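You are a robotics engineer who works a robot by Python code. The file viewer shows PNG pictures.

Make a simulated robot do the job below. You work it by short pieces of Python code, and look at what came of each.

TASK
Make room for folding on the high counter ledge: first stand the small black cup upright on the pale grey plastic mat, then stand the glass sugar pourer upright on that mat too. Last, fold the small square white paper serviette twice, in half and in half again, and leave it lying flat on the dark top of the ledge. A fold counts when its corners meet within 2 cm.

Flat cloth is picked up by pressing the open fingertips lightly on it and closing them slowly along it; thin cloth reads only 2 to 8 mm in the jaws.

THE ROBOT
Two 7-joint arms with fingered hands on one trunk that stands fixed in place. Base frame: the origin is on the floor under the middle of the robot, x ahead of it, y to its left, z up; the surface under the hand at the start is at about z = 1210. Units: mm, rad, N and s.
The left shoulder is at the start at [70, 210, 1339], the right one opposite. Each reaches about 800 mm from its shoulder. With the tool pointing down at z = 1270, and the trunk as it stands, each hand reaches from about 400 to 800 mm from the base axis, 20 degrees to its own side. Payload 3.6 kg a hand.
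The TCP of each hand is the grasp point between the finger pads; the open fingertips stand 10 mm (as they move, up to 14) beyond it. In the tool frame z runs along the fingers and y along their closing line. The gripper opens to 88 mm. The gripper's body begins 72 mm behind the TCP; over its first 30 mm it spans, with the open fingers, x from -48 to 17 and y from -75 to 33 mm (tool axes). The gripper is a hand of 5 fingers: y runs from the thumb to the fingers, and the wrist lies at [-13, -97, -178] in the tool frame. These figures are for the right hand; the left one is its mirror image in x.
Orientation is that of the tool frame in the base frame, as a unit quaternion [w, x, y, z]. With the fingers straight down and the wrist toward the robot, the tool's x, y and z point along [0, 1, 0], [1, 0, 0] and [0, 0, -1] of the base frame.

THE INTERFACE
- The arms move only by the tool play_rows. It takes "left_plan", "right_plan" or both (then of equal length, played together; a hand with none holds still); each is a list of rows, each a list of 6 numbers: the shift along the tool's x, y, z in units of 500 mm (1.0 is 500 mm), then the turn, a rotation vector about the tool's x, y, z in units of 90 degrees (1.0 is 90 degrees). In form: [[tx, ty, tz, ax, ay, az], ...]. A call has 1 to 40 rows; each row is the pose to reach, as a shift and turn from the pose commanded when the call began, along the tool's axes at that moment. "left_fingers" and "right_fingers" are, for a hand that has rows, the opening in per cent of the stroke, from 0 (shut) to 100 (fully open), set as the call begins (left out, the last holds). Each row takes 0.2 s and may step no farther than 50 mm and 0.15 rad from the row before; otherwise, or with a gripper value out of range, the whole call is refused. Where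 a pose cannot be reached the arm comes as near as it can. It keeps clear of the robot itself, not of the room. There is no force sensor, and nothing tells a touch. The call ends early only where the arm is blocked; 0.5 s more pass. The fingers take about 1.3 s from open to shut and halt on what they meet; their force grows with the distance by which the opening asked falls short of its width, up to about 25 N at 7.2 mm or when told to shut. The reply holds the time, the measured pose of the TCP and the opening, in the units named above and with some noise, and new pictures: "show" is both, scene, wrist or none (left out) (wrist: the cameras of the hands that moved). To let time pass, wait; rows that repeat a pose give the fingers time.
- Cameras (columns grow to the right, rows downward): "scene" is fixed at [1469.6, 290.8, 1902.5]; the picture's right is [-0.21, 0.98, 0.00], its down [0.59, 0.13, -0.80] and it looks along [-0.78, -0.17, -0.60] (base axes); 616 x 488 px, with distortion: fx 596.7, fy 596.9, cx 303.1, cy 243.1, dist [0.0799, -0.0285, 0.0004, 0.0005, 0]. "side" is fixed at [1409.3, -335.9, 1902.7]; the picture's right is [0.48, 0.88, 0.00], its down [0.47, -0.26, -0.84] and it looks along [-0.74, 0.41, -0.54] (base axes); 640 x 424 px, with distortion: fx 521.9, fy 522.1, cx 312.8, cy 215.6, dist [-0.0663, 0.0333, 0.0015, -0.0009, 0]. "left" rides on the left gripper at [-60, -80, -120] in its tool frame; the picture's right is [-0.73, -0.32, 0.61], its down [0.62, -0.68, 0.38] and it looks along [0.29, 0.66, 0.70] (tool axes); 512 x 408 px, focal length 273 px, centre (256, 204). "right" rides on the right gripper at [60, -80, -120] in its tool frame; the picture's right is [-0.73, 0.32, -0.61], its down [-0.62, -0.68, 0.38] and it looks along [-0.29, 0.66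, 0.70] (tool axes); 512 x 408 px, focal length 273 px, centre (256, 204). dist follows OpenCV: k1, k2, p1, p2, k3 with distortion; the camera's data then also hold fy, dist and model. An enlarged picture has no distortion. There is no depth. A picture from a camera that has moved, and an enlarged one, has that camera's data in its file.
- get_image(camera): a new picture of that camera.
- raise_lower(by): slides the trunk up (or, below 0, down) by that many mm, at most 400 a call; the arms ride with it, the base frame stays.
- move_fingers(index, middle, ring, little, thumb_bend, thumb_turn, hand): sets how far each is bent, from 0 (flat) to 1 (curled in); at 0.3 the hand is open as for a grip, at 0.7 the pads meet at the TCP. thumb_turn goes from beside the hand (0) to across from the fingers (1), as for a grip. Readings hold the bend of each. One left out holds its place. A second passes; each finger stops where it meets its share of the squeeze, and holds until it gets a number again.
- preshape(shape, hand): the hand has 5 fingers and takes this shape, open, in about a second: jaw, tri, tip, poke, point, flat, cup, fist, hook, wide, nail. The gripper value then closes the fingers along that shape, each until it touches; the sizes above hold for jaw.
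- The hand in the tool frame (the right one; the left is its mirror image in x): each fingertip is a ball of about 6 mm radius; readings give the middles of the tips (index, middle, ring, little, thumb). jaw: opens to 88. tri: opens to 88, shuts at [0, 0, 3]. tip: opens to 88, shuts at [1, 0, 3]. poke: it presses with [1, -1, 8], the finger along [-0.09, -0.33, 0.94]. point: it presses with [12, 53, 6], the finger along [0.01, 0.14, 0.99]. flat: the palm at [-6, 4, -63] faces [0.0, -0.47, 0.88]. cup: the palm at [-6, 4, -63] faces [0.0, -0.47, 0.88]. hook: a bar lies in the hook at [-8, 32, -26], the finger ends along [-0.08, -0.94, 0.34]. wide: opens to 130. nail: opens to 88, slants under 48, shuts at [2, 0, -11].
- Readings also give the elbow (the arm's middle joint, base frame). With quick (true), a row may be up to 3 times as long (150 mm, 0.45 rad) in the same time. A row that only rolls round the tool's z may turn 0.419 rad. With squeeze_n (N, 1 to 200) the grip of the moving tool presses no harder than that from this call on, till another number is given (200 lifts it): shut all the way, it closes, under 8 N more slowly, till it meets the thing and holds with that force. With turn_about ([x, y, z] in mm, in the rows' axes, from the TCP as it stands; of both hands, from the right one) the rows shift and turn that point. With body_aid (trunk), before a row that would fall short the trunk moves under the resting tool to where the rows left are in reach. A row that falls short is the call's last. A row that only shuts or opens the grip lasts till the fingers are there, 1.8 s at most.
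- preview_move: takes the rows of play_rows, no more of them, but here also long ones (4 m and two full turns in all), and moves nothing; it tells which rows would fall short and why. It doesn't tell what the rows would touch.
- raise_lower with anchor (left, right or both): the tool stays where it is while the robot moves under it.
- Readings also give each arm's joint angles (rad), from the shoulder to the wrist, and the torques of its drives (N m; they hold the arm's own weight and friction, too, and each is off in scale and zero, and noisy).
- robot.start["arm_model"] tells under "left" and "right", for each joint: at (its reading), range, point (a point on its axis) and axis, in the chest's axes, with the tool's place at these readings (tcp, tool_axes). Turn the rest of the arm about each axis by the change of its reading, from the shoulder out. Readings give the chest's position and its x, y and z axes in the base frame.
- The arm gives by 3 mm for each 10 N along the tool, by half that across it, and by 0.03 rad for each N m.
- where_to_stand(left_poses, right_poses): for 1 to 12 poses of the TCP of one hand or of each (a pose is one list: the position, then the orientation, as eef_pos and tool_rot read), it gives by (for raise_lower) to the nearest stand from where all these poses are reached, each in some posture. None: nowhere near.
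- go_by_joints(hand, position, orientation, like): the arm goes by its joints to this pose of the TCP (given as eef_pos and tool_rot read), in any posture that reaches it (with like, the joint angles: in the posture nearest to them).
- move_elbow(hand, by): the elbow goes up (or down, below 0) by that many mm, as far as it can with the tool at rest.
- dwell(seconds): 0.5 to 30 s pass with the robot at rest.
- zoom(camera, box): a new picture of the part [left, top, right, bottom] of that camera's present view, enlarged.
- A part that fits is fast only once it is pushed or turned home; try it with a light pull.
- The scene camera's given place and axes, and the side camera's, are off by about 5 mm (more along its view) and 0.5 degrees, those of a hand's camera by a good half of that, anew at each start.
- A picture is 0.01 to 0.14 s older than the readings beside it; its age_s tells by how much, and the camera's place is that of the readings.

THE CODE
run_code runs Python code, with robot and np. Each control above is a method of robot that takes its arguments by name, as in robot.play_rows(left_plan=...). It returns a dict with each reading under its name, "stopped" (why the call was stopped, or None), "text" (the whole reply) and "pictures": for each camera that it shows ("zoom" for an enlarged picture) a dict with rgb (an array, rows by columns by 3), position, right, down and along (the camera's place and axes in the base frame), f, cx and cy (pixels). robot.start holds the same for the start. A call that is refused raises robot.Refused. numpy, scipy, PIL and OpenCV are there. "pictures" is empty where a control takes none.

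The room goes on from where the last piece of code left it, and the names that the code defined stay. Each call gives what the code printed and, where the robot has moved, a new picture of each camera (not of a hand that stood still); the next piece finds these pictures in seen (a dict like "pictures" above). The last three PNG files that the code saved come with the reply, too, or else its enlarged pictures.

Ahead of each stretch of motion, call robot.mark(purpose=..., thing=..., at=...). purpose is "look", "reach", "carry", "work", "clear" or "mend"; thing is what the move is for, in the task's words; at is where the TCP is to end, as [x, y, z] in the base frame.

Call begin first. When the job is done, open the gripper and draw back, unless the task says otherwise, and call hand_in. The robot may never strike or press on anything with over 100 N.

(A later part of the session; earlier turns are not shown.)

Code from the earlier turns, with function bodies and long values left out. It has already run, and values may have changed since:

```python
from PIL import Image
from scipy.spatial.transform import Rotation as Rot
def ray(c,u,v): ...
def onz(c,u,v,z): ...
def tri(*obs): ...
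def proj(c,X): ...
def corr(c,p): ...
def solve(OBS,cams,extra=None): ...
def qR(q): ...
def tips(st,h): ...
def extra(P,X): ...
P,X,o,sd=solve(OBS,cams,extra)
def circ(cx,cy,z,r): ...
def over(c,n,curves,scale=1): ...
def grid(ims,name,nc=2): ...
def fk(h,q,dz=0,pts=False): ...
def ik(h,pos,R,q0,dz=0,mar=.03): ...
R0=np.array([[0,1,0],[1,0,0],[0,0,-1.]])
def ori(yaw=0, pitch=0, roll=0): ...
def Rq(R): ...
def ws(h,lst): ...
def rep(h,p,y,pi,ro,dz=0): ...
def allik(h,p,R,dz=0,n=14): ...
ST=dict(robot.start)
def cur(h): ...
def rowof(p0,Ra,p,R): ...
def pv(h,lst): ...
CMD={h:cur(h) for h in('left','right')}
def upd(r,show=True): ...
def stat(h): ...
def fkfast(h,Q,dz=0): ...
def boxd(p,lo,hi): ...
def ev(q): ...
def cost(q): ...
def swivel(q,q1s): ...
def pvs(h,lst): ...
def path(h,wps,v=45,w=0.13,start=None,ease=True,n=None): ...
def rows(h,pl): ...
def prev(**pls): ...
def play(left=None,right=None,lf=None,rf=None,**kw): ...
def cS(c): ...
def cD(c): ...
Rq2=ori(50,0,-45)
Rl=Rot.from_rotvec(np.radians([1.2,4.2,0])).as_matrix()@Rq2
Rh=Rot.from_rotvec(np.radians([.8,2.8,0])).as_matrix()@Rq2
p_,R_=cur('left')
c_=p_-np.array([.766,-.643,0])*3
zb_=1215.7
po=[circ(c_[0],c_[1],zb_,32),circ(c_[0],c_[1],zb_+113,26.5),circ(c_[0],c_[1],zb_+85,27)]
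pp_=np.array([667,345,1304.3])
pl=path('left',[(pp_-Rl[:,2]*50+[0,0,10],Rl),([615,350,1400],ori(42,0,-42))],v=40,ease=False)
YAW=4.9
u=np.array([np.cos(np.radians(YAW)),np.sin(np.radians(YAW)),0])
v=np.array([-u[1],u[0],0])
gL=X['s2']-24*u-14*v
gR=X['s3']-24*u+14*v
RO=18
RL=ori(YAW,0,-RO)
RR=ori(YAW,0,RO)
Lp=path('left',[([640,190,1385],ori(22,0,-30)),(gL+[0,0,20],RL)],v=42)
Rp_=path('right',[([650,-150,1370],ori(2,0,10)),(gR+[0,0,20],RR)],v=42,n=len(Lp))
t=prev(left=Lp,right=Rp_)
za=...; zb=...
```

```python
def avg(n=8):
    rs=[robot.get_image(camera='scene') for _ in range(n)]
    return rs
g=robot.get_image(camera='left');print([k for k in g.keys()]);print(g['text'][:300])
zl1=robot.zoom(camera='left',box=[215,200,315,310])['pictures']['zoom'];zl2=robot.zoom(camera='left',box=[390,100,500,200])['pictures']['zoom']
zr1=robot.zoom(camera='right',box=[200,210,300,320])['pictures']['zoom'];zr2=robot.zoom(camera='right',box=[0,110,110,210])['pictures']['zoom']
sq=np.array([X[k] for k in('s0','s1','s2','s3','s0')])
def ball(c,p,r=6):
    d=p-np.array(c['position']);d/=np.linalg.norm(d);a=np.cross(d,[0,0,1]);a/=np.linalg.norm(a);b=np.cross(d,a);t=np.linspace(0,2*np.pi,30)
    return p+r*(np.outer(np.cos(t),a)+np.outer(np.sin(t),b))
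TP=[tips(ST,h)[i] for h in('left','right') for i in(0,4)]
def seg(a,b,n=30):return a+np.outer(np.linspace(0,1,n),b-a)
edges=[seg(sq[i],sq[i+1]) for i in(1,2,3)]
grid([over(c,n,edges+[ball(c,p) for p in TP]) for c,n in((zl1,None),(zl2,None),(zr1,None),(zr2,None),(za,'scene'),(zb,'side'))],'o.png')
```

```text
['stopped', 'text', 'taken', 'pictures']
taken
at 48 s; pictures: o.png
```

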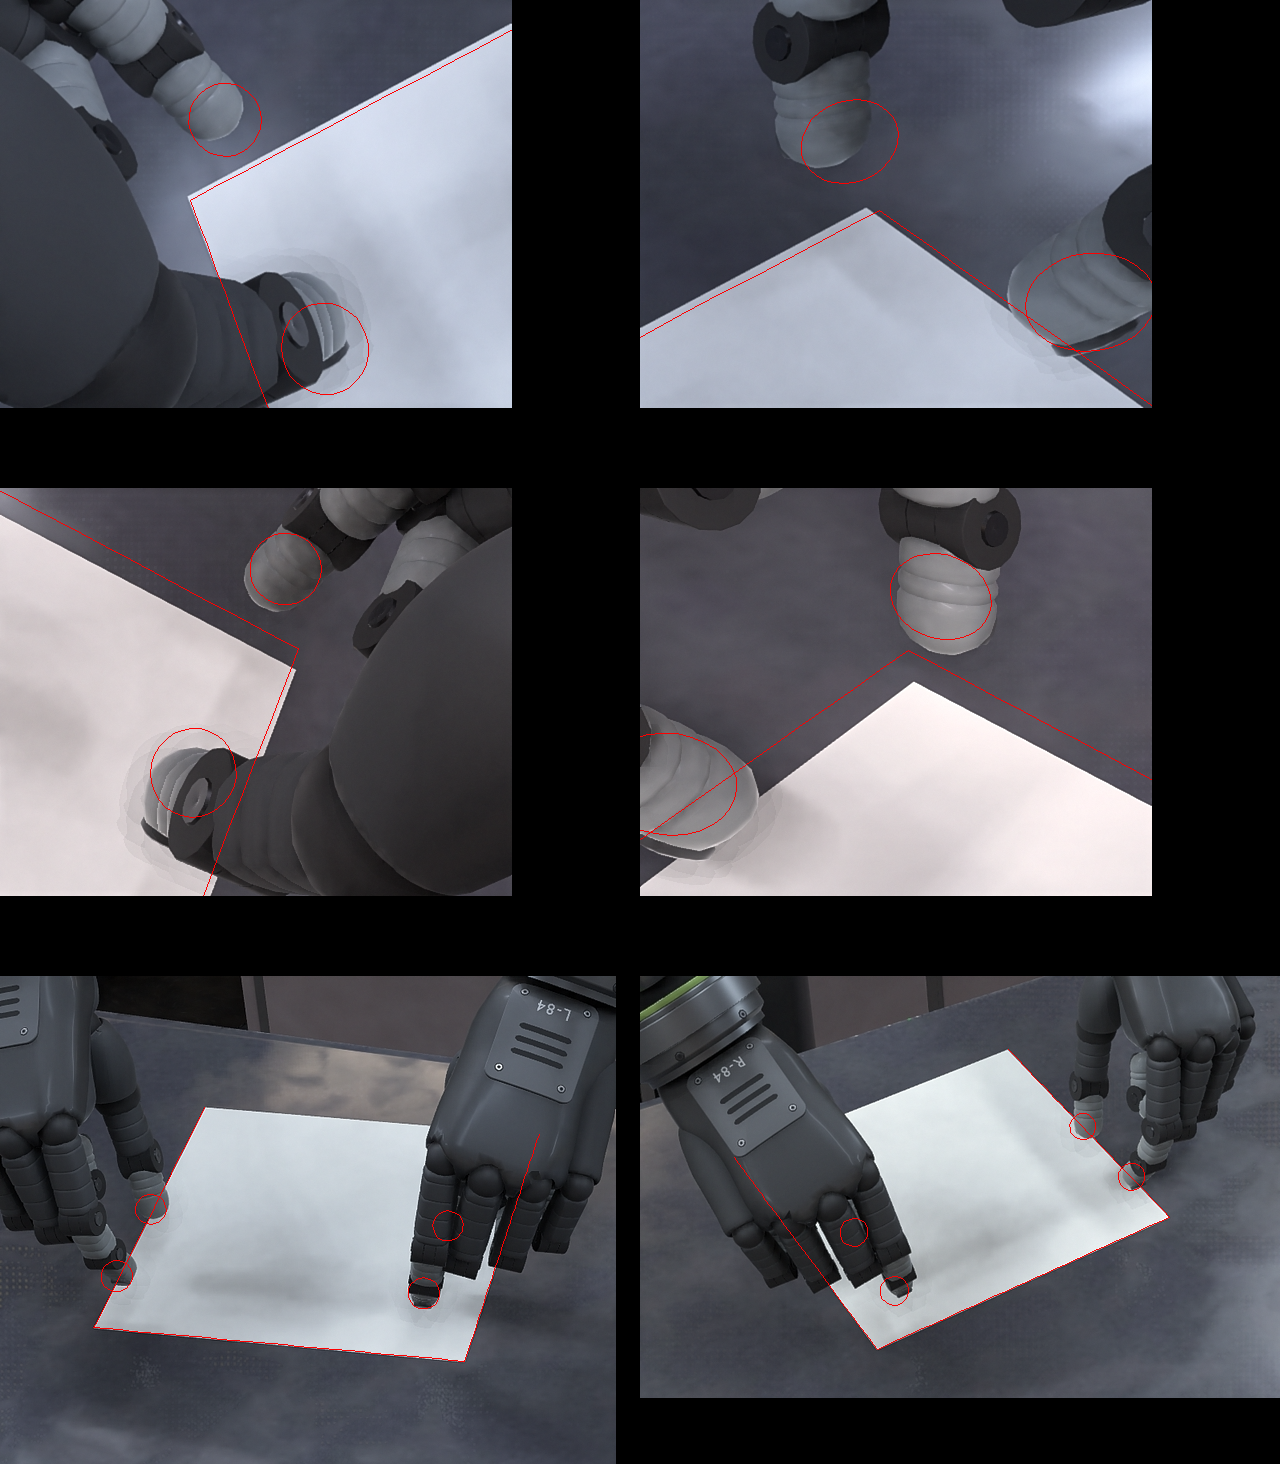

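```python
def info():
    for h in('left','right'):
        tp=tips(ST,h);print('   ',h,'tq',ST[h+'_joint torques'],'tips',tp[0],tp[4],ST[h+'_fingertips'][0],ST[h+'_fingertips'][4])
gL2=gL+[1.5,0.5,0];gR2=gR+[-1,0.5,0]
def at(g,z):return np.array([g[0],g[1],z])
zs=[1234,1227,1224]
r=play(left=[(at(gL2,z),RL) for z in zs],right=[(at(gR2,z),RR) for z in zs]);info()
for z in(1222,1220):
    r=play(left=[(at(gL2,z),RL)],right=[(at(gR2,z),RR)]);info()
za=robot.zoom(camera='scene',box=[130,205,270,315])['pictures']['zoom']
zl1=robot.zoom(camera='left',box=[400,90,512,200])['pictures']['zoom'];zr2=robot.zoom(camera='right',box=[0,90,112,200])['pictures']['zoom']
```

```text
left [ 717.2    6.3 1224.1] err [-0.2 -0.3  0.1] ang 0.16 w 28.6 q [1.67, 0.2, -1.58, 0.94, 1.3, -1.0, 1.02] elb [374.5, 240.5, 1369.6] t 49.2
right [ 724.9 -117.  1225.2] err [-0.3 -2.6  1.2] ang 0.32 w 25.1 q [1.79, 0.4, -1.86, 0.92, -1.31, 0.82, -2.62] elb [360.1, -302.3, 1399.7] t 49.2
    left tq [16.97, -0.06, 4.45, 0.06, -0.32, 0.42, 0.06] tips [ 737.4    7.1 1221.3] [ 695.4    3.4 1221.2] [0.0, 20.2, 3.0] [-0.1, -22.0, 3.1]
    right tq [16.06, -0.07, 4.33, -1.75, -0.1, -0.62, 0.12] tips [ 744.4 -115.3 1221.4] [ 704.4 -117.6 1223.3] [-1.0, 19.6, 3.6] [0.4, -20.5, 2.2]
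left [ 718.1    8.3 1220.6] err [ 0.7  1.7 -1.4] ang 0.16 w 28.6 q [1.66, 0.2, -1.58, 0.94, 1.3, -1.0, 1.02] elb [375.6, 242.2, 1369.3] t 49.8
right [ 724.9 -117.5 1222.9] err [-0.3 -3.1  0.9] ang 0.32 w 25.1 q [1.79, 0.4, -1.86, 0.92, -1.31, 0.82, -2.62] elb [359.1, -305.6, 1394.7] t 49.8
    left tq [16.86, -0.37, 4.51, -0.05, -0.28, 0.45, -0.01] tips [ 738.3    9.1 1217.8] [ 696.3    5.4 1217.7] [0.0, 20.2, 3.0] [-0.1, -22.0, 3.1]
    right tq [15.75, -0.72, 3.96, -1.36, -0.11, -0.54, -0.03] tips [ 744.4 -115.8 1219.1] [ 704.4 -118.1 1221. ] [-1.0, 19.6, 3.6] [0.4, -20.5, 2.2]
left [ 717.2    7.9 1220.8] err [-0.2  1.3  0.8] ang 0.16 w 29.0 q [1.66, 0.2, -1.58, 0.94, 1.3, -1.0, 1.02] elb [375.9, 243.0, 1368.1] t 50.4
right [ 724.6 -115.  1219.7] err [-0.6 -0.6 -0.3] ang 0.37 w 25.1 q [1.79, 0.4, -1.87, 0.93, -1.31, 0.82, -2.61] elb [359.4, -304.2, 1395.8] t 50.4
    left tq [15.19, -0.62, 3.92, 0.25, -0.14, 0.14, -0.08] tips [ 737.4    8.7 1218. ] [ 697.2    5.9 1217.4] [0.0, 20.2, 3.0] [0.7, -20.1, 3.3]
    right tq [15.89, -0.33, 4.27, -1.52, -0.12, -0.55, 0.02] tips [ 744.1 -113.3 1215.9] [ 704.1 -115.6 1217.8] [-1.0, 19.6, 3.6] [0.4, -20.5, 2.2]
at 50 s; pictures: scene, right, left, side, 132_zoom.png, 133_zoom.png, 134_zoom.png
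```

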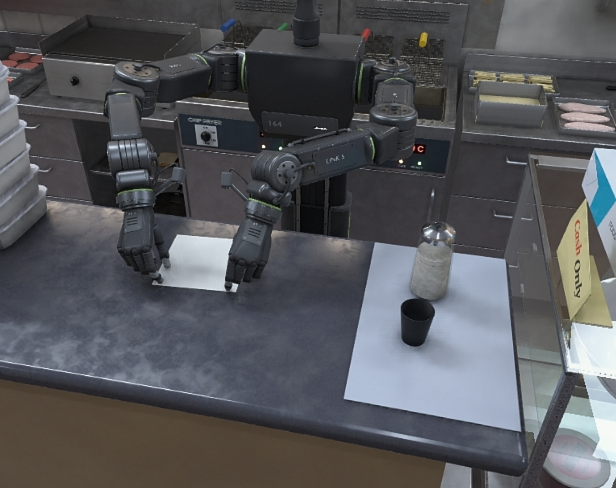

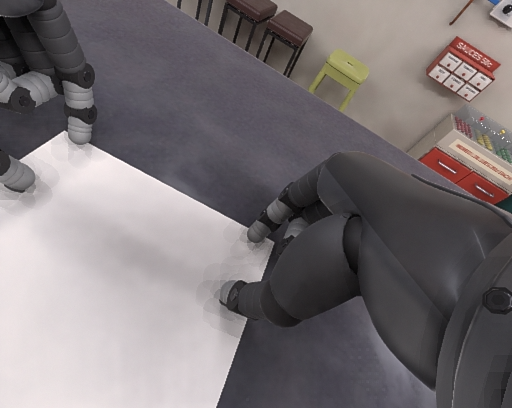

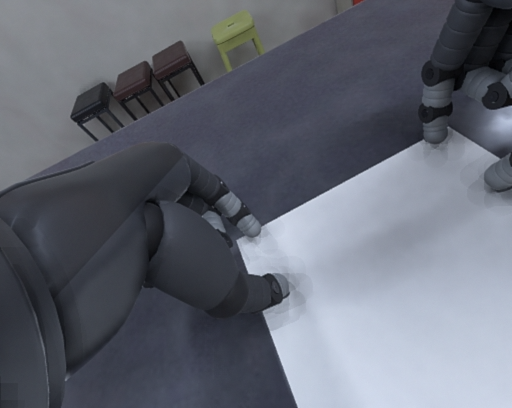

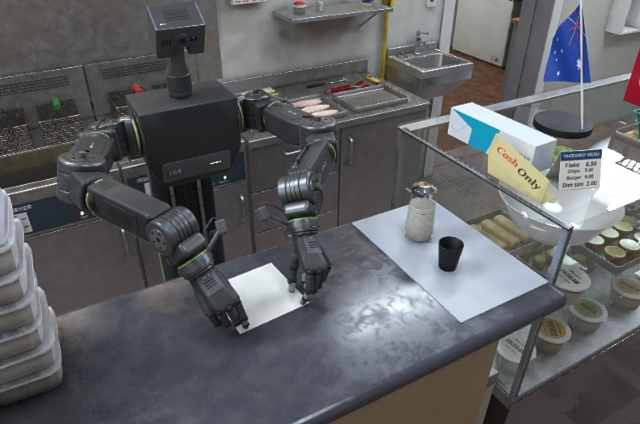

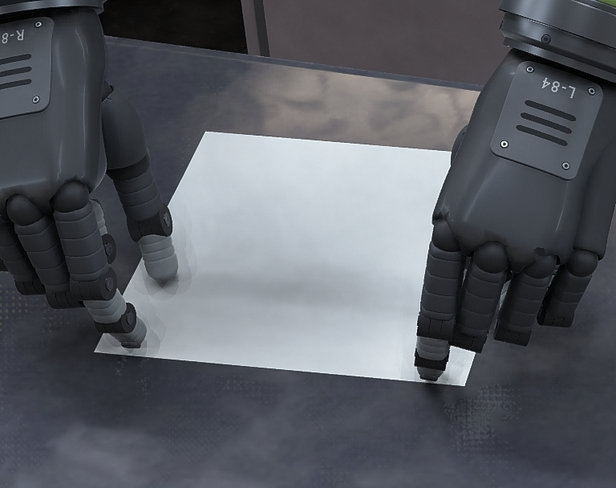

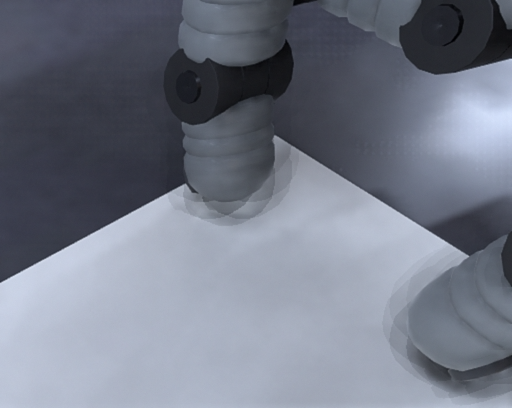

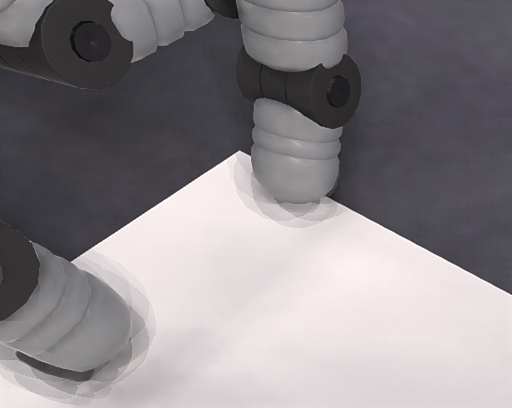

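```python
r=play(left=[(at(gL2,1220),RL)],right=[(at(gR2,1218.7),RR)]);info()
```

```text
left [ 717.1    8.  1220.8] err [-0.3  1.4  0.8] ang 0.16 w 29.0 q [1.66, 0.2, -1.58, 0.94, 1.3, -1.0, 1.02] elb [375.9, 243.0, 1368.1] t 50.7
right [ 724.4 -115.  1219.6] err [-0.8 -0.6  0.9] ang 0.32 w 25.1 q [1.79, 0.4, -1.87, 0.93, -1.31, 0.82, -2.61] elb [356.6, -300.5, 1393.8] t 50.7
    left tq [15.09, -0.46, 3.61, 0.4, -0.11, 0.12, -0.05] tips [ 737.3    8.8 1218. ] [ 697.1    5.2 1219.5] [0.0, 20.2, 3.0] [-0.7, -20.2, 1.6]
    right tq [15.33, -0.18, 3.93, -0.88, -0.12, -0.38, 0.03] tips [ 743.9 -113.3 1215.8] [ 703.9 -115.6 1217.7] [-1.0, 19.6, 3.6] [0.4, -20.5, 2.2]
at 51 s; pictures: scene, side
```

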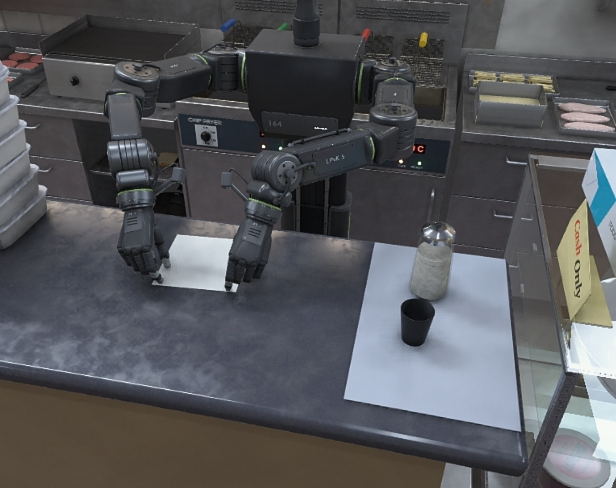

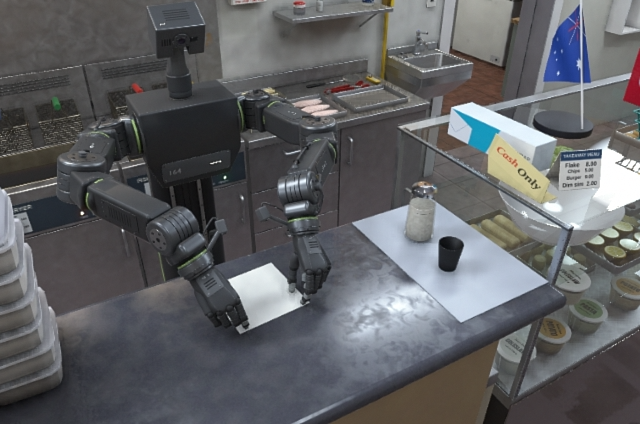

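```python
robot.mark(purpose='work',thing='white paper serviette',at=at(gR2,1218).tolist())
r=play(left=[(at(gL2,1220),RL)]*4,right=[(at(gR2,1218.2),RR)]*4,lf=0,rf=0,squeeze_n=6);info()
def look(box1=[130,205,270,315],box2=[190,245,330,345],hands=('left','right'),name='o.png'):
    global za,zb,zh
    za=robot.zoom(camera='scene',box=box1)['pictures']['zoom'];zb=robot.zoom(camera='side',box=box2)['pictures']['zoom']
    zh={h:robot.get_image(camera=h)['pictures'][h] for h in hands}
    grid([Image.fromarray(c['rgb']) for c in[za,zb]+list(zh.values())],name)
look()
```

```text
left [ 716.     8.3 1220.2] err [-1.4  1.7  0.2] ang 0.16 w 0.0 q [1.66, 0.19, -1.58, 0.93, 1.3, -1.0, 1.02] elb [375.1, 241.0, 1364.5] t 56.4
right [ 722.3 -115.1 1221.2] err [-2.9 -0.7  3. ] ang 0.32 w 0.0 q [1.79, 0.4, -1.87, 0.93, -1.31, 0.82, -2.61] elb [357.2, -303.7, 1393.9] t 56.4
    left tq [15.55, 0.29, 3.45, -0.06, -0.33, 0.11, -0.1] tips [ 719.9    6.4 1217.3] [ 712.     6.9 1217. ] [-1.2, 3.7, 3.4] [0.0, -4.1, 3.4]
    right tq [14.27, -0.4, 3.12, -1.23, -0.3, -0.28, -0.1] tips [ 725.  -112.7 1219.3] [ 718.3 -113.7 1217.3] [1.5, 2.9, 2.5] [0.4, -3.9, 4.2]
at 57 s; pictures: scene, right, left, side, o.png
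```

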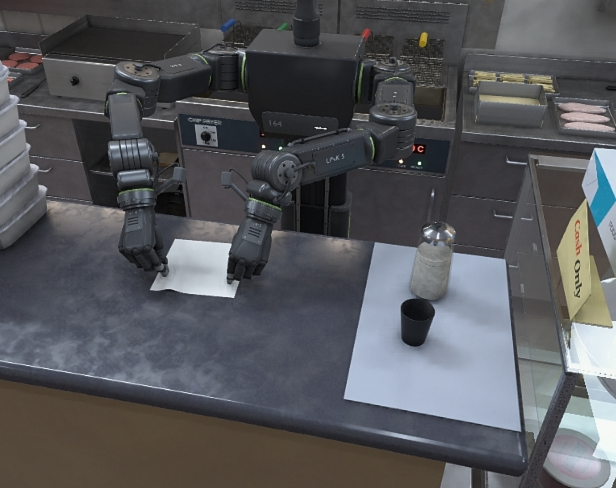

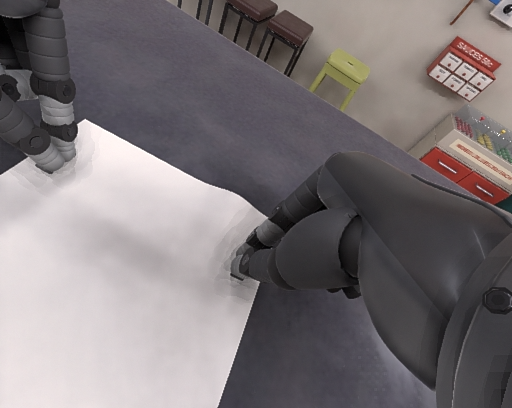

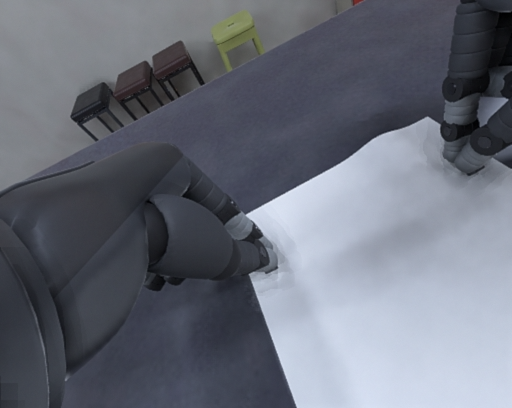

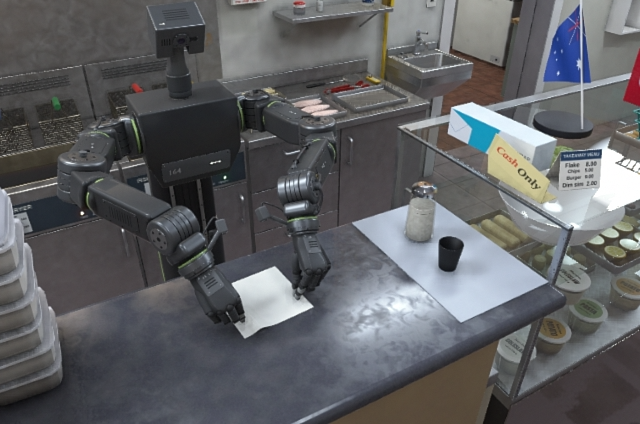

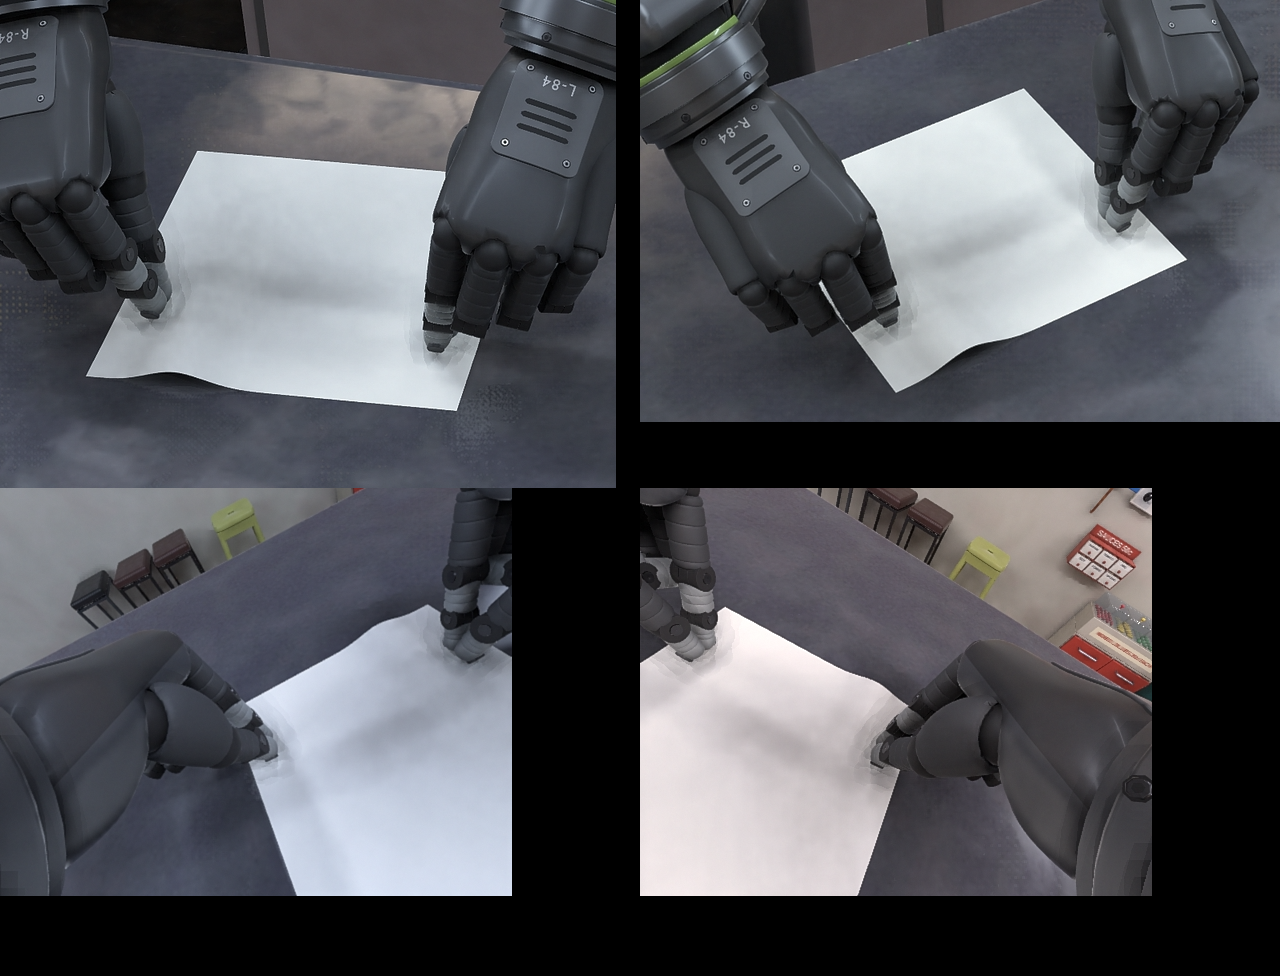

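```python
c1=robot.zoom(camera='left',box=[425,120,505,185])['pictures']['zoom'];c2=robot.zoom(camera='right',box=[10,120,90,185])['pictures']['zoom']
c3=robot.zoom(camera='side',box=[270,275,320,310])['pictures']['zoom'];c4=robot.zoom(camera='scene',box=[140,255,190,295])['pictures']['zoom']
grid([Image.fromarray(c['rgb']) for c in(c1,c2,c3,c4)],'o.png')
zc_=1212
print(onz(cS(za),197,151,zc_),onz(cS(za),457,410,zc_),onz(cS(za),86,375,zc_),onz(cD(zb),384,88.5,zc_),onz(cD(zb),546,259,zc_),onz(cD(zb),256,392,zc_))
print(ST['left_bend'],ST['right_bend'])
```

```text
[ 615.6 -138.  1212. ] [ 751.7   23.1 1212. ] [ 763.7 -124.8 1212. ] [ 603.4   12.  1212. ] [ 751.5   23.6 1212. ] [ 764.  -123.5 1212. ]
[0.69, 1.0, 1.0, 1.0, 0.7, 1.0] [0.7, 1.0, 1.0, 1.0, 0.7, 1.0]
at 59 s; pictures: o.png
```

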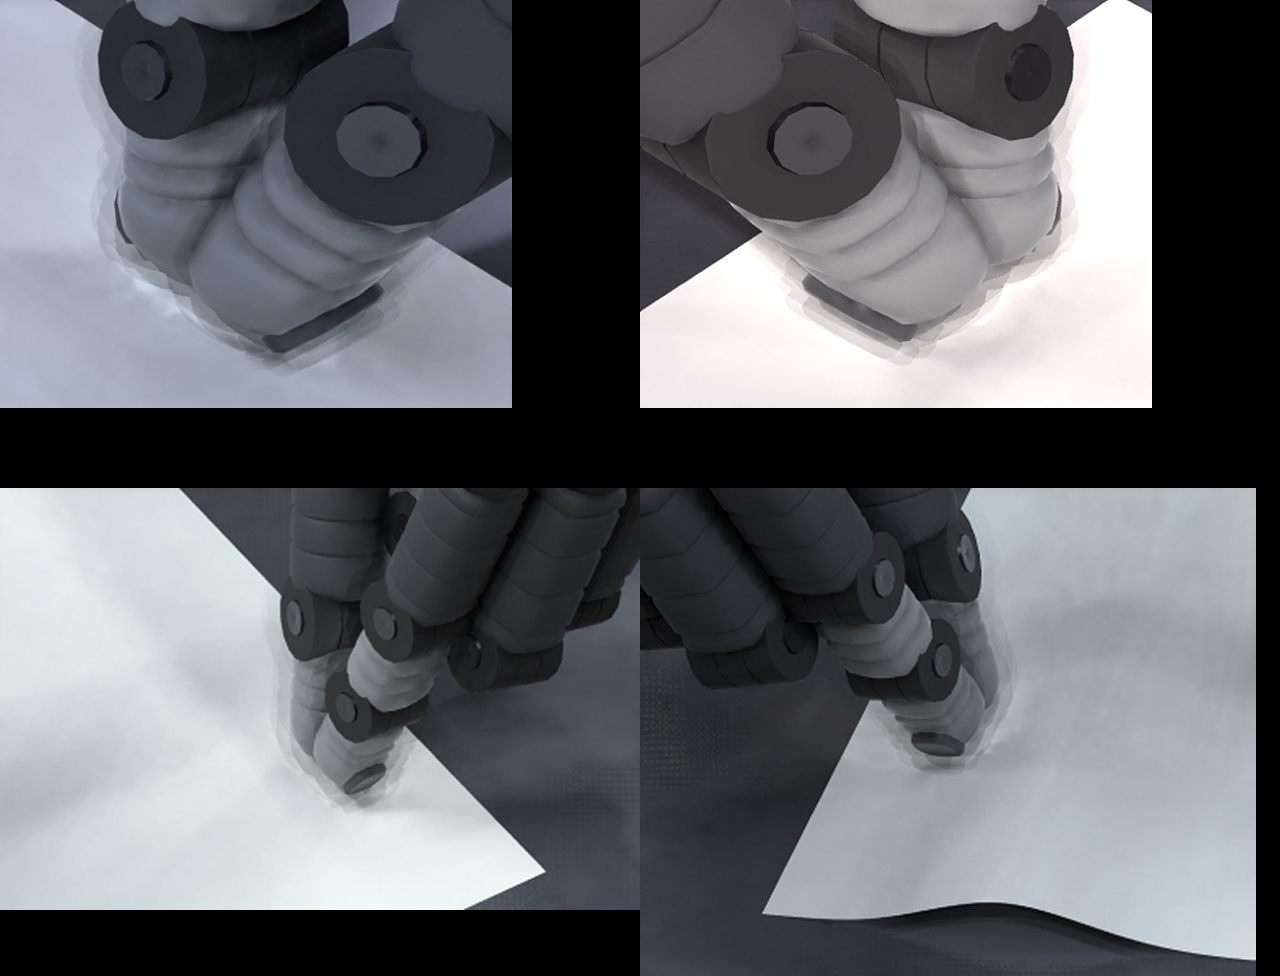

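```python
s2=np.array([751.6,23.3,0]);s3=np.array([763.9,-124.2,0])
gL2=s2-33*u-14*v;gR2=s3-33*u+14*v
def RLp(p):return ori(YAW,p,-RO)
def RRp(p):return ori(YAW,p,RO)
robot.mark(purpose='mend',thing='white paper serviette',at=at(gR2,1217).tolist())
r=play(left=[(at(gL2,1226),RLp(-.6))],right=[(at(gR2,1225),RRp(-.6))])
r=play(left=[(at(gL2,1226),RLp(-1.3))]*3+[(at(gL2,1221),RLp(-1.3)),(at(gL2,1218),RLp(-1.3))],right=[(at(gR2,1225),RRp(-1.3))]*3+[(at(gR2,1220),RRp(-1.3)),(at(gR2,1216.8),RRp(-1.3))],lf=45,rf=45,squeeze_n=15);info()
robot.mark(purpose='work',thing='white paper serviette',at=at(gR2,1217).tolist())
r=play(left=[(at(gL2,1218),RLp(-1.6))],right=[(at(gR2,1216.8),RRp(-1.6))],lf=35,rf=35);info()
look()
```

```text
left [ 718.4    6.4 1226.8] err [-1.5 -0.1  0.8] ang 0.16 w 0.0 q [1.67, 0.18, -1.56, 0.89, 1.32, -1.01, 0.99] elb [375.5, 235.4, 1368.8] t 59.7
right [ 727.1 -115.1 1227.4] err [-2.7 -2.   2.4] ang 0.32 w 0.0 q [1.78, 0.37, -1.85, 0.88, -1.29, 0.85, -2.65] elb [363.5, -296.1, 1393.8] t 59.7
left [ 719.5    6.3 1221.2] err [-0.4 -0.2  3.2] ang 0.61 w 40.0 q [1.66, 0.17, -1.56, 0.87, 1.32, -1.0, 0.98] elb [377.4, 231.3, 1367.2] t 61.4
right [ 728.4 -114.7 1219.9] err [-1.4 -1.6  3.1] ang 0.29 w 40.9 q [1.76, 0.36, -1.84, 0.85, -1.28, 0.85, -2.67] elb [361.7, -295.2, 1390.7] t 61.4
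    left tq [13.18, -0.4, 2.84, 0.5, 0.02, -0.32, -0.04] tips [ 746.1    7.4 1217.8] [ 692.6    3.7 1220.5] [-0.1, 26.6, 3.2] [0.0, -27.0, 1.1]
    right tq [14.12, -1.41, 3.32, -1.34, -0.09, -0.16, -0.1] tips [ 753.6 -111.9 1216.6] [ 701.1 -116.3 1218.7] [-0.3, 25.4, 2.9] [0.1, -27.3, 1.9]
left [ 721.6    6.6 1218.8] err [1.7 0.1 0.8] ang 0.24 w 23.2 q [1.66, 0.16, -1.56, 0.86, 1.33, -1.01, 0.96] elb [376.1, 227.7, 1366.9] t 62.3
right [ 729.8 -112.7 1218.7] err [-0.   0.4  1.9] ang 0.42 w 23.0 q [1.77, 0.36, -1.84, 0.84, -1.28, 0.86, -2.67] elb [361.4, -290.2, 1387.8] t 62.3
    left tq [14.05, 0.32, 2.87, 0.81, -0.1, -0.21, -0.07] tips [ 732.4    6.4 1217.5] [ 709.8    4.3 1218.4] [-0.8, 10.8, 1.3] [-1.0, -11.9, 1.0]
    right tq [14.81, -0.08, 3.41, -0.78, -0.11, -0.11, -0.07] tips [ 742.3 -108.7 1217.2] [ 717.  -112.1 1217.8] [2.4, 12.8, 2.0] [1.2, -12.7, 1.7]
at 63 s; pictures: scene, right, left, side, o.png
```

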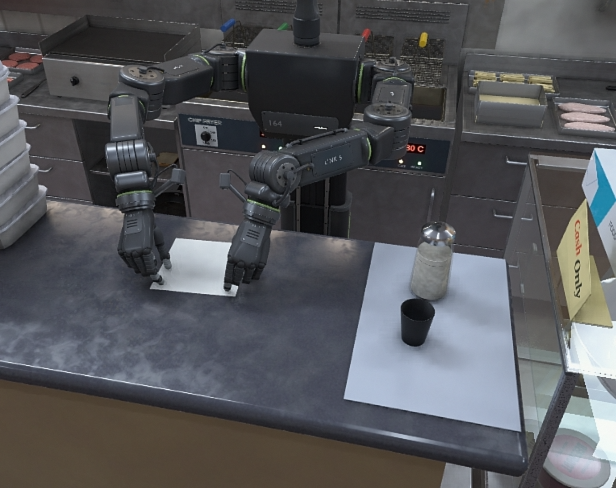

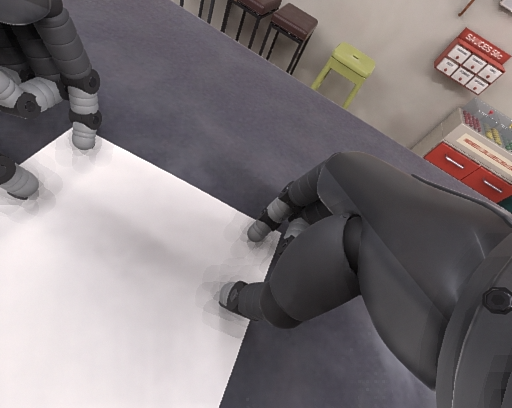

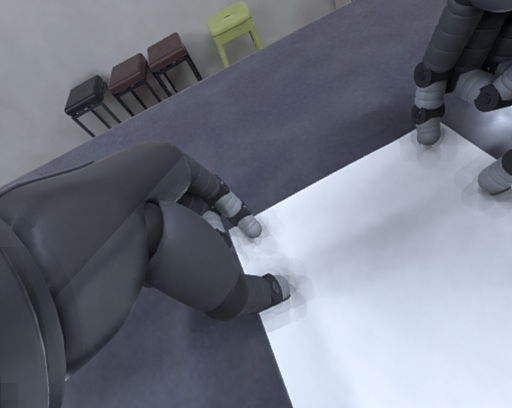

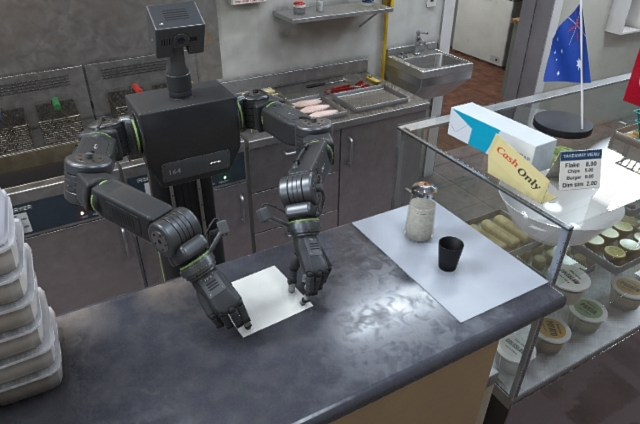

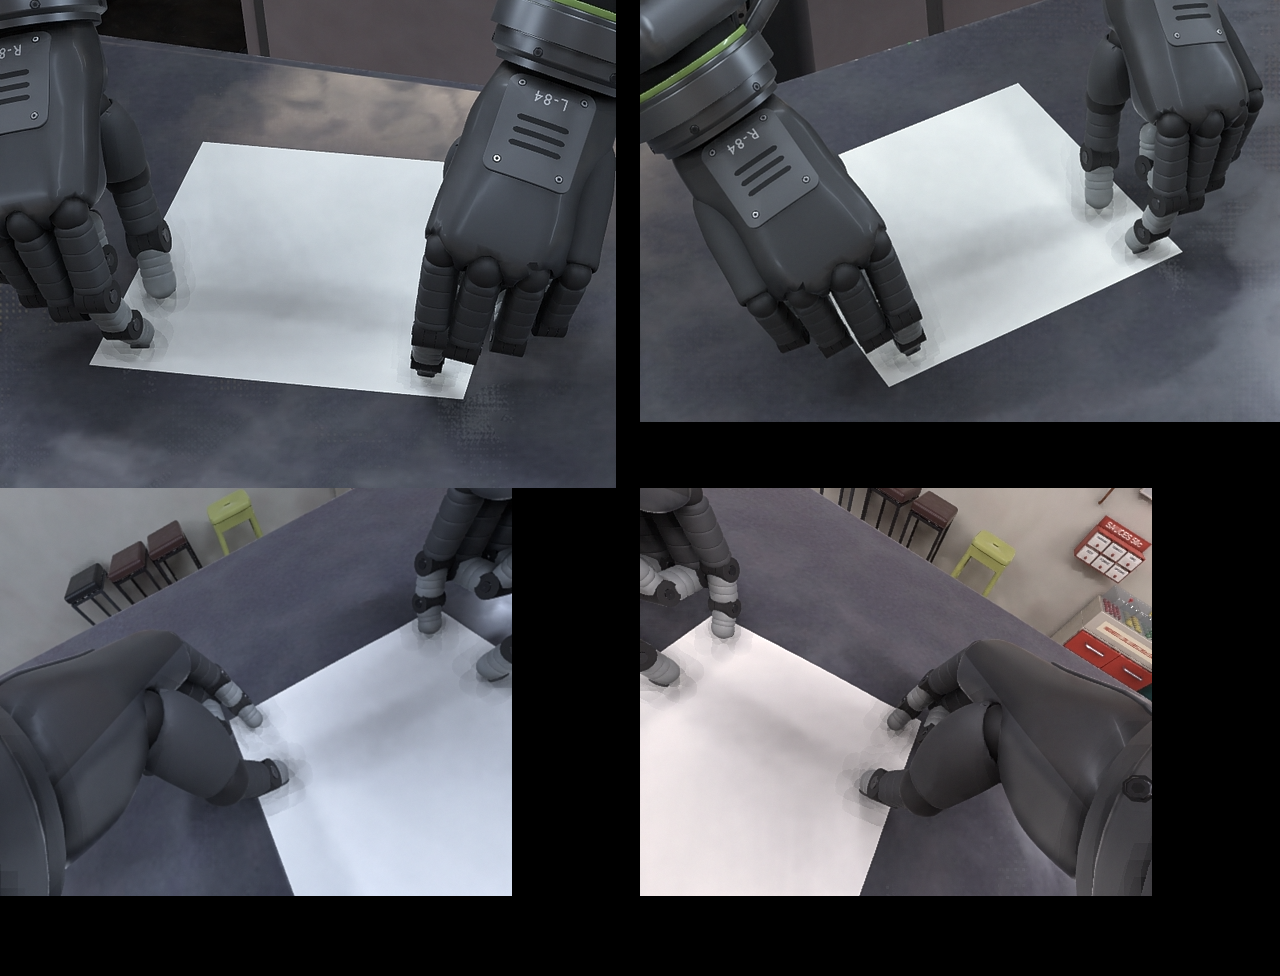

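```python
c1=robot.zoom(camera='left',box=[400,110,512,205])['pictures']['zoom'];c2=robot.zoom(camera='right',box=[0,110,112,205])['pictures']['zoom']
c3=robot.zoom(camera='side',box=[275,275,325,310])['pictures']['zoom'];c4=robot.zoom(camera='scene',box=[140,255,190,295])['pictures']['zoom']
grid([Image.fromarray(c['rgb']) for c in(c1,c2,c3,c4)],'o.png')
print(onz(cS(za),203,142,zc_),onz(cS(za),463,399,zc_),onz(cS(za),90,364,zc_),onz(cD(zb),378,83,zc_),onz(cD(zb),542,252,zc_),onz(cD(zb),249,387,zc_))
print(r['text'])
```

```text
[ 608.8 -137.9 1212. ] [ 745.1   23.4 1212. ] [ 757.2 -126.  1212. ] [ 597.9   11.3 1212. ] [ 746.5   24.3 1212. ] [ 759.9 -125.  1212. ]
clock: 62.3
left_eef_pos: [721.6, 6.6, 1218.8]
left_tool_rot: [0.106, 0.667, 0.729, -0.114]
left_width: 23.2
left_shape: tip
left_bend: [0.67, 0.94, 0.96, 0.97, 0.61, 1.0]
left_fingertips: [[-0.8, 10.8, 1.3], [7.5, -2.3, -41.1], [20.8, -6.1, -48.6], [29.4, -6.9, -53.3], [-1.0, -11.9, 1.0]]
left_joint angles: [1.655, 0.159, -1.557, 0.857, 1.332, -1.012, 0.963]
left_joint torques: [14.05, 0.32, 2.87, 0.81, -0.1, -0.21, -0.07]
left_elbow: [376.1, 227.7, 1366.9]
right_eef_pos: [729.8, -112.7, 1218.7]
right_tool_rot: [-0.126, 0.669, 0.726, 0.099]
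right_width: 23.0
right_shape: tip
right_bend: [0.65, 0.94, 0.96, 0.97, 0.61, 1.0]
right_fingertips: [[2.4, 12.8, 2.0], [-7.0, -2.7, -40.9], [-20.7, -6.4, -47.4], [-31.2, -7.1, -53.1], [1.2, -12.7, 1.7]]
right_joint angles: [1.766, 0.36, -1.84, 0.845, -1.278, 0.855, -2.667]
right_joint torques: [14.81, -0.08, 3.41, -0.78, -0.11, -0.11, -0.07]
right_elbow: [361.4, -290.2, 1387.8]
left joints allow a turn about the tool's z of: [0.873, -0.524]
right joints allow a turn about the tool's z of: [0.873, -0.175]
trunk travel left (down, up): [-872.0, 68.0]
chest position: [5.0, 0.2, 1338.0]
chest axes: [[1.0, 0.0001, -0.0043], [-0.0001, 1.0, 0.0004], [0.0043, -0.0004, 1.0]]
at 63 s; pictures: o.png
```

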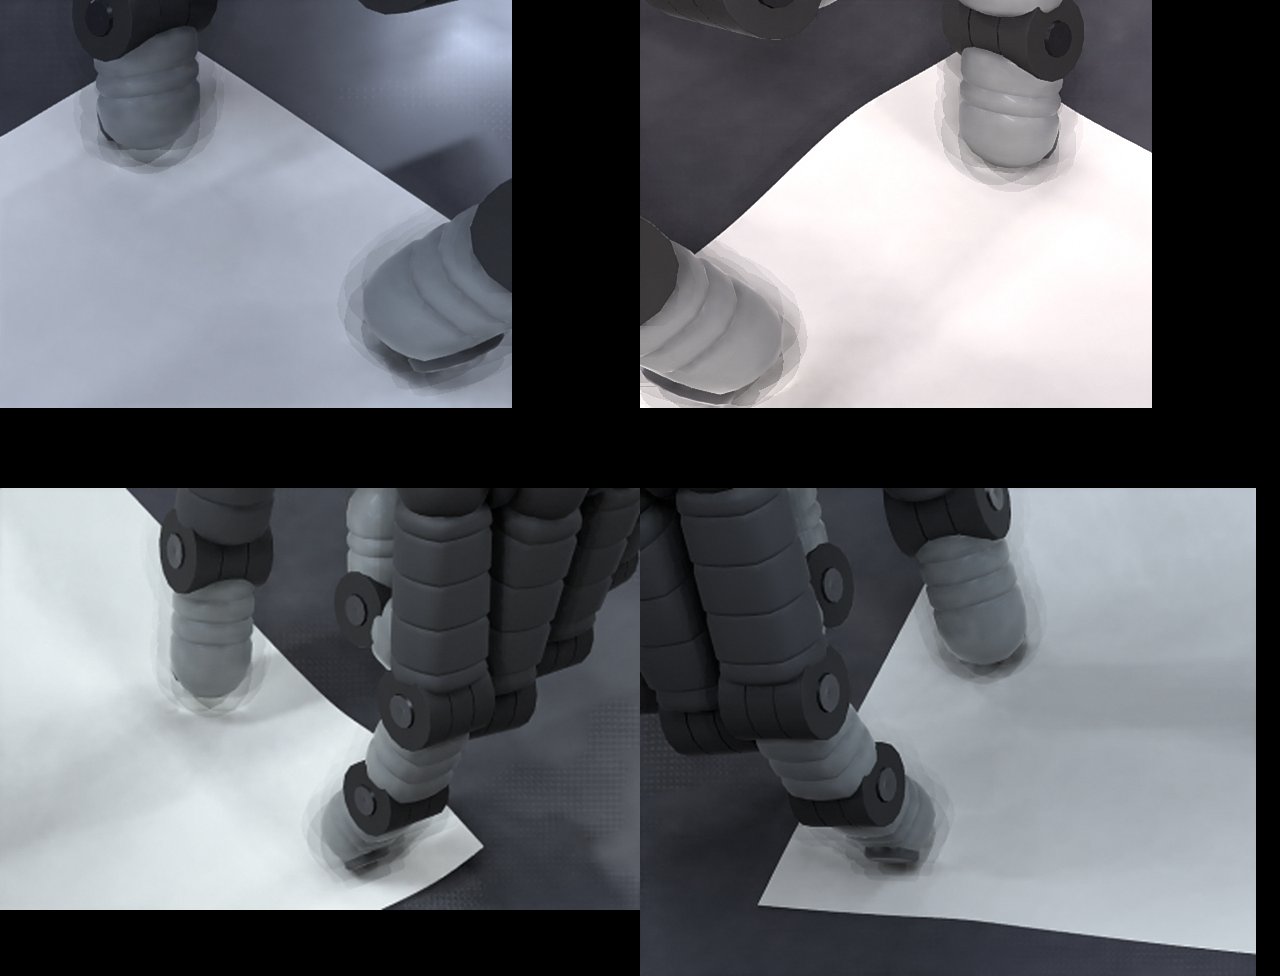

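```python
r=upd(robot.dwell(seconds=0.5));stat('left');stat('right');info();print(ST['left_bend'],ST['right_bend'])
ims=[]
for k in range(3):
    ims.append(Image.fromarray(robot.zoom(camera='right',box=[0,110,112,205])['pictures']['zoom']['rgb']))
    ims.append(Image.fromarray(robot.zoom(camera='left',box=[400,110,512,205])['pictures']['zoom']['rgb']))
grid(ims,'o.png')
```

```text
left [ 717.9    6.6 1220.5] err [-2.   0.1  2.5] ang 0.4 w 31.3 q [1.66, 0.16, -1.56, 0.85, 1.33, -1.01, 0.96] elb [376.1, 227.7, 1366.9] t 63.4
right [ 727.3 -113.6 1221. ] err [-2.5 -0.5  4.2] ang 0.52 w 29.4 q [1.76, 0.36, -1.84, 0.84, -1.27, 0.86, -2.67] elb [362.2, -292.7, 1386.0] t 63.4
    left tq [13.28, 0.37, 2.64, -0.37, -0.33, -0.16, -0.05] tips [ 738.5    7.  1217.3] [ 696.5    3.8 1218.4] [-0.4, 20.6, 3.0] [-0.2, -21.5, 2.8]
    right tq [14.36, 0.44, 2.63, -1.24, -0.27, -0.06, -0.03] tips [ 748.9 -110.8 1217.3] [ 705.1 -113.9 1218.6] [0.0, 21.8, 3.4] [0.5, -22.1, 3.2]
[0.55, 0.93, 0.95, 0.96, 0.56, 1.0] [0.55, 0.93, 0.95, 0.96, 0.57, 1.0]
at 63 s; pictures: scene, right, side, o.png
```

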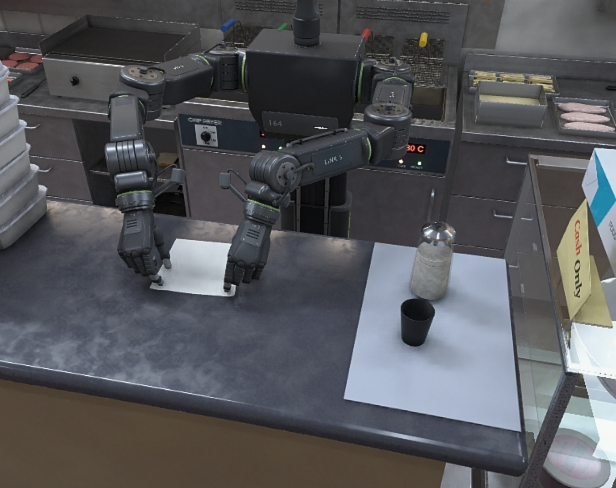

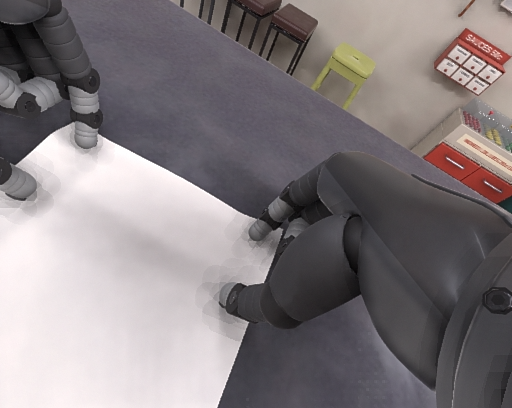

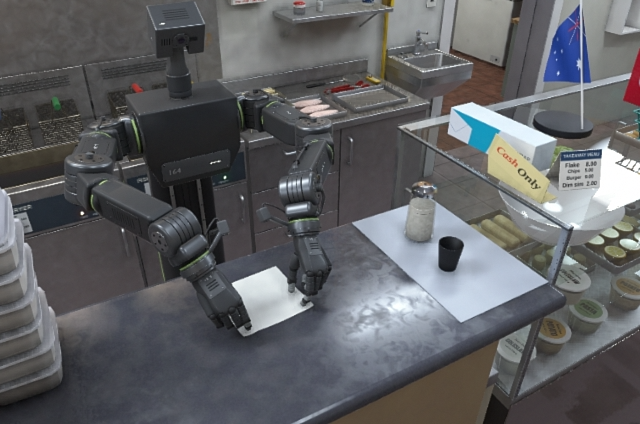

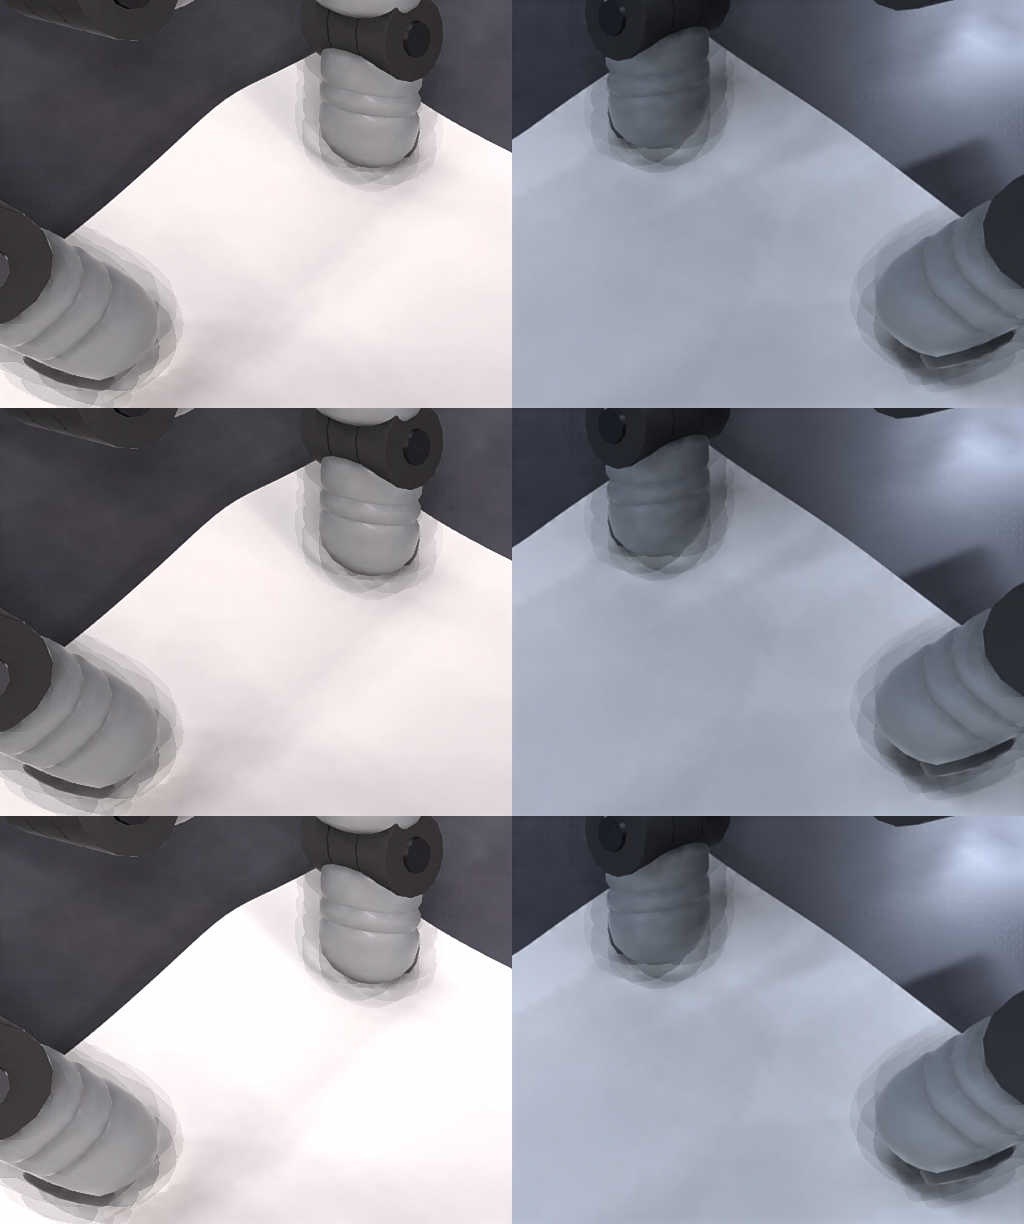

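```python
ps=[-1.6,-1.7,-1.9,-2.0]
r=play(left=[(at(gL2,1218),RLp(p)) for p in ps],right=[(at(gR2,1216.8),RRp(p)) for p in ps],lf=0,rf=0,squeeze_n=7);info()
look()
```

```text
left [ 718.4    5.5 1220.8] err [-1.5 -1.   2.8] ang 0.35 w 0.0 q [1.66, 0.15, -1.55, 0.84, 1.34, -1.02, 0.95] elb [374.3, 228.1, 1363.8] t 65.6
right [ 727.4 -114.6 1220.5] err [-2.4 -1.5  3.7] ang 0.43 w 0.0 q [1.76, 0.35, -1.83, 0.81, -1.26, 0.87, -2.69] elb [363.9, -288.8, 1386.5] t 65.6
    left tq [14.47, -0.39, 3.08, 0.04, -0.23, -0.1, -0.08] tips [ 720.3    2.9 1218.7] [ 713.8    3.4 1216.9] [-2.0, 1.7, 2.8] [-0.4, -4.6, 4.4]
    right tq [14.33, -0.83, 3.1, -1.45, -0.27, -0.35, -0.03] tips [ 732.4 -110.7 1217.6] [ 724.3 -113.9 1217.9] [2.4, 5.4, 3.6] [0.0, -2.9, 2.9]
at 66 s; pictures: scene, right, left, side, o.png
```

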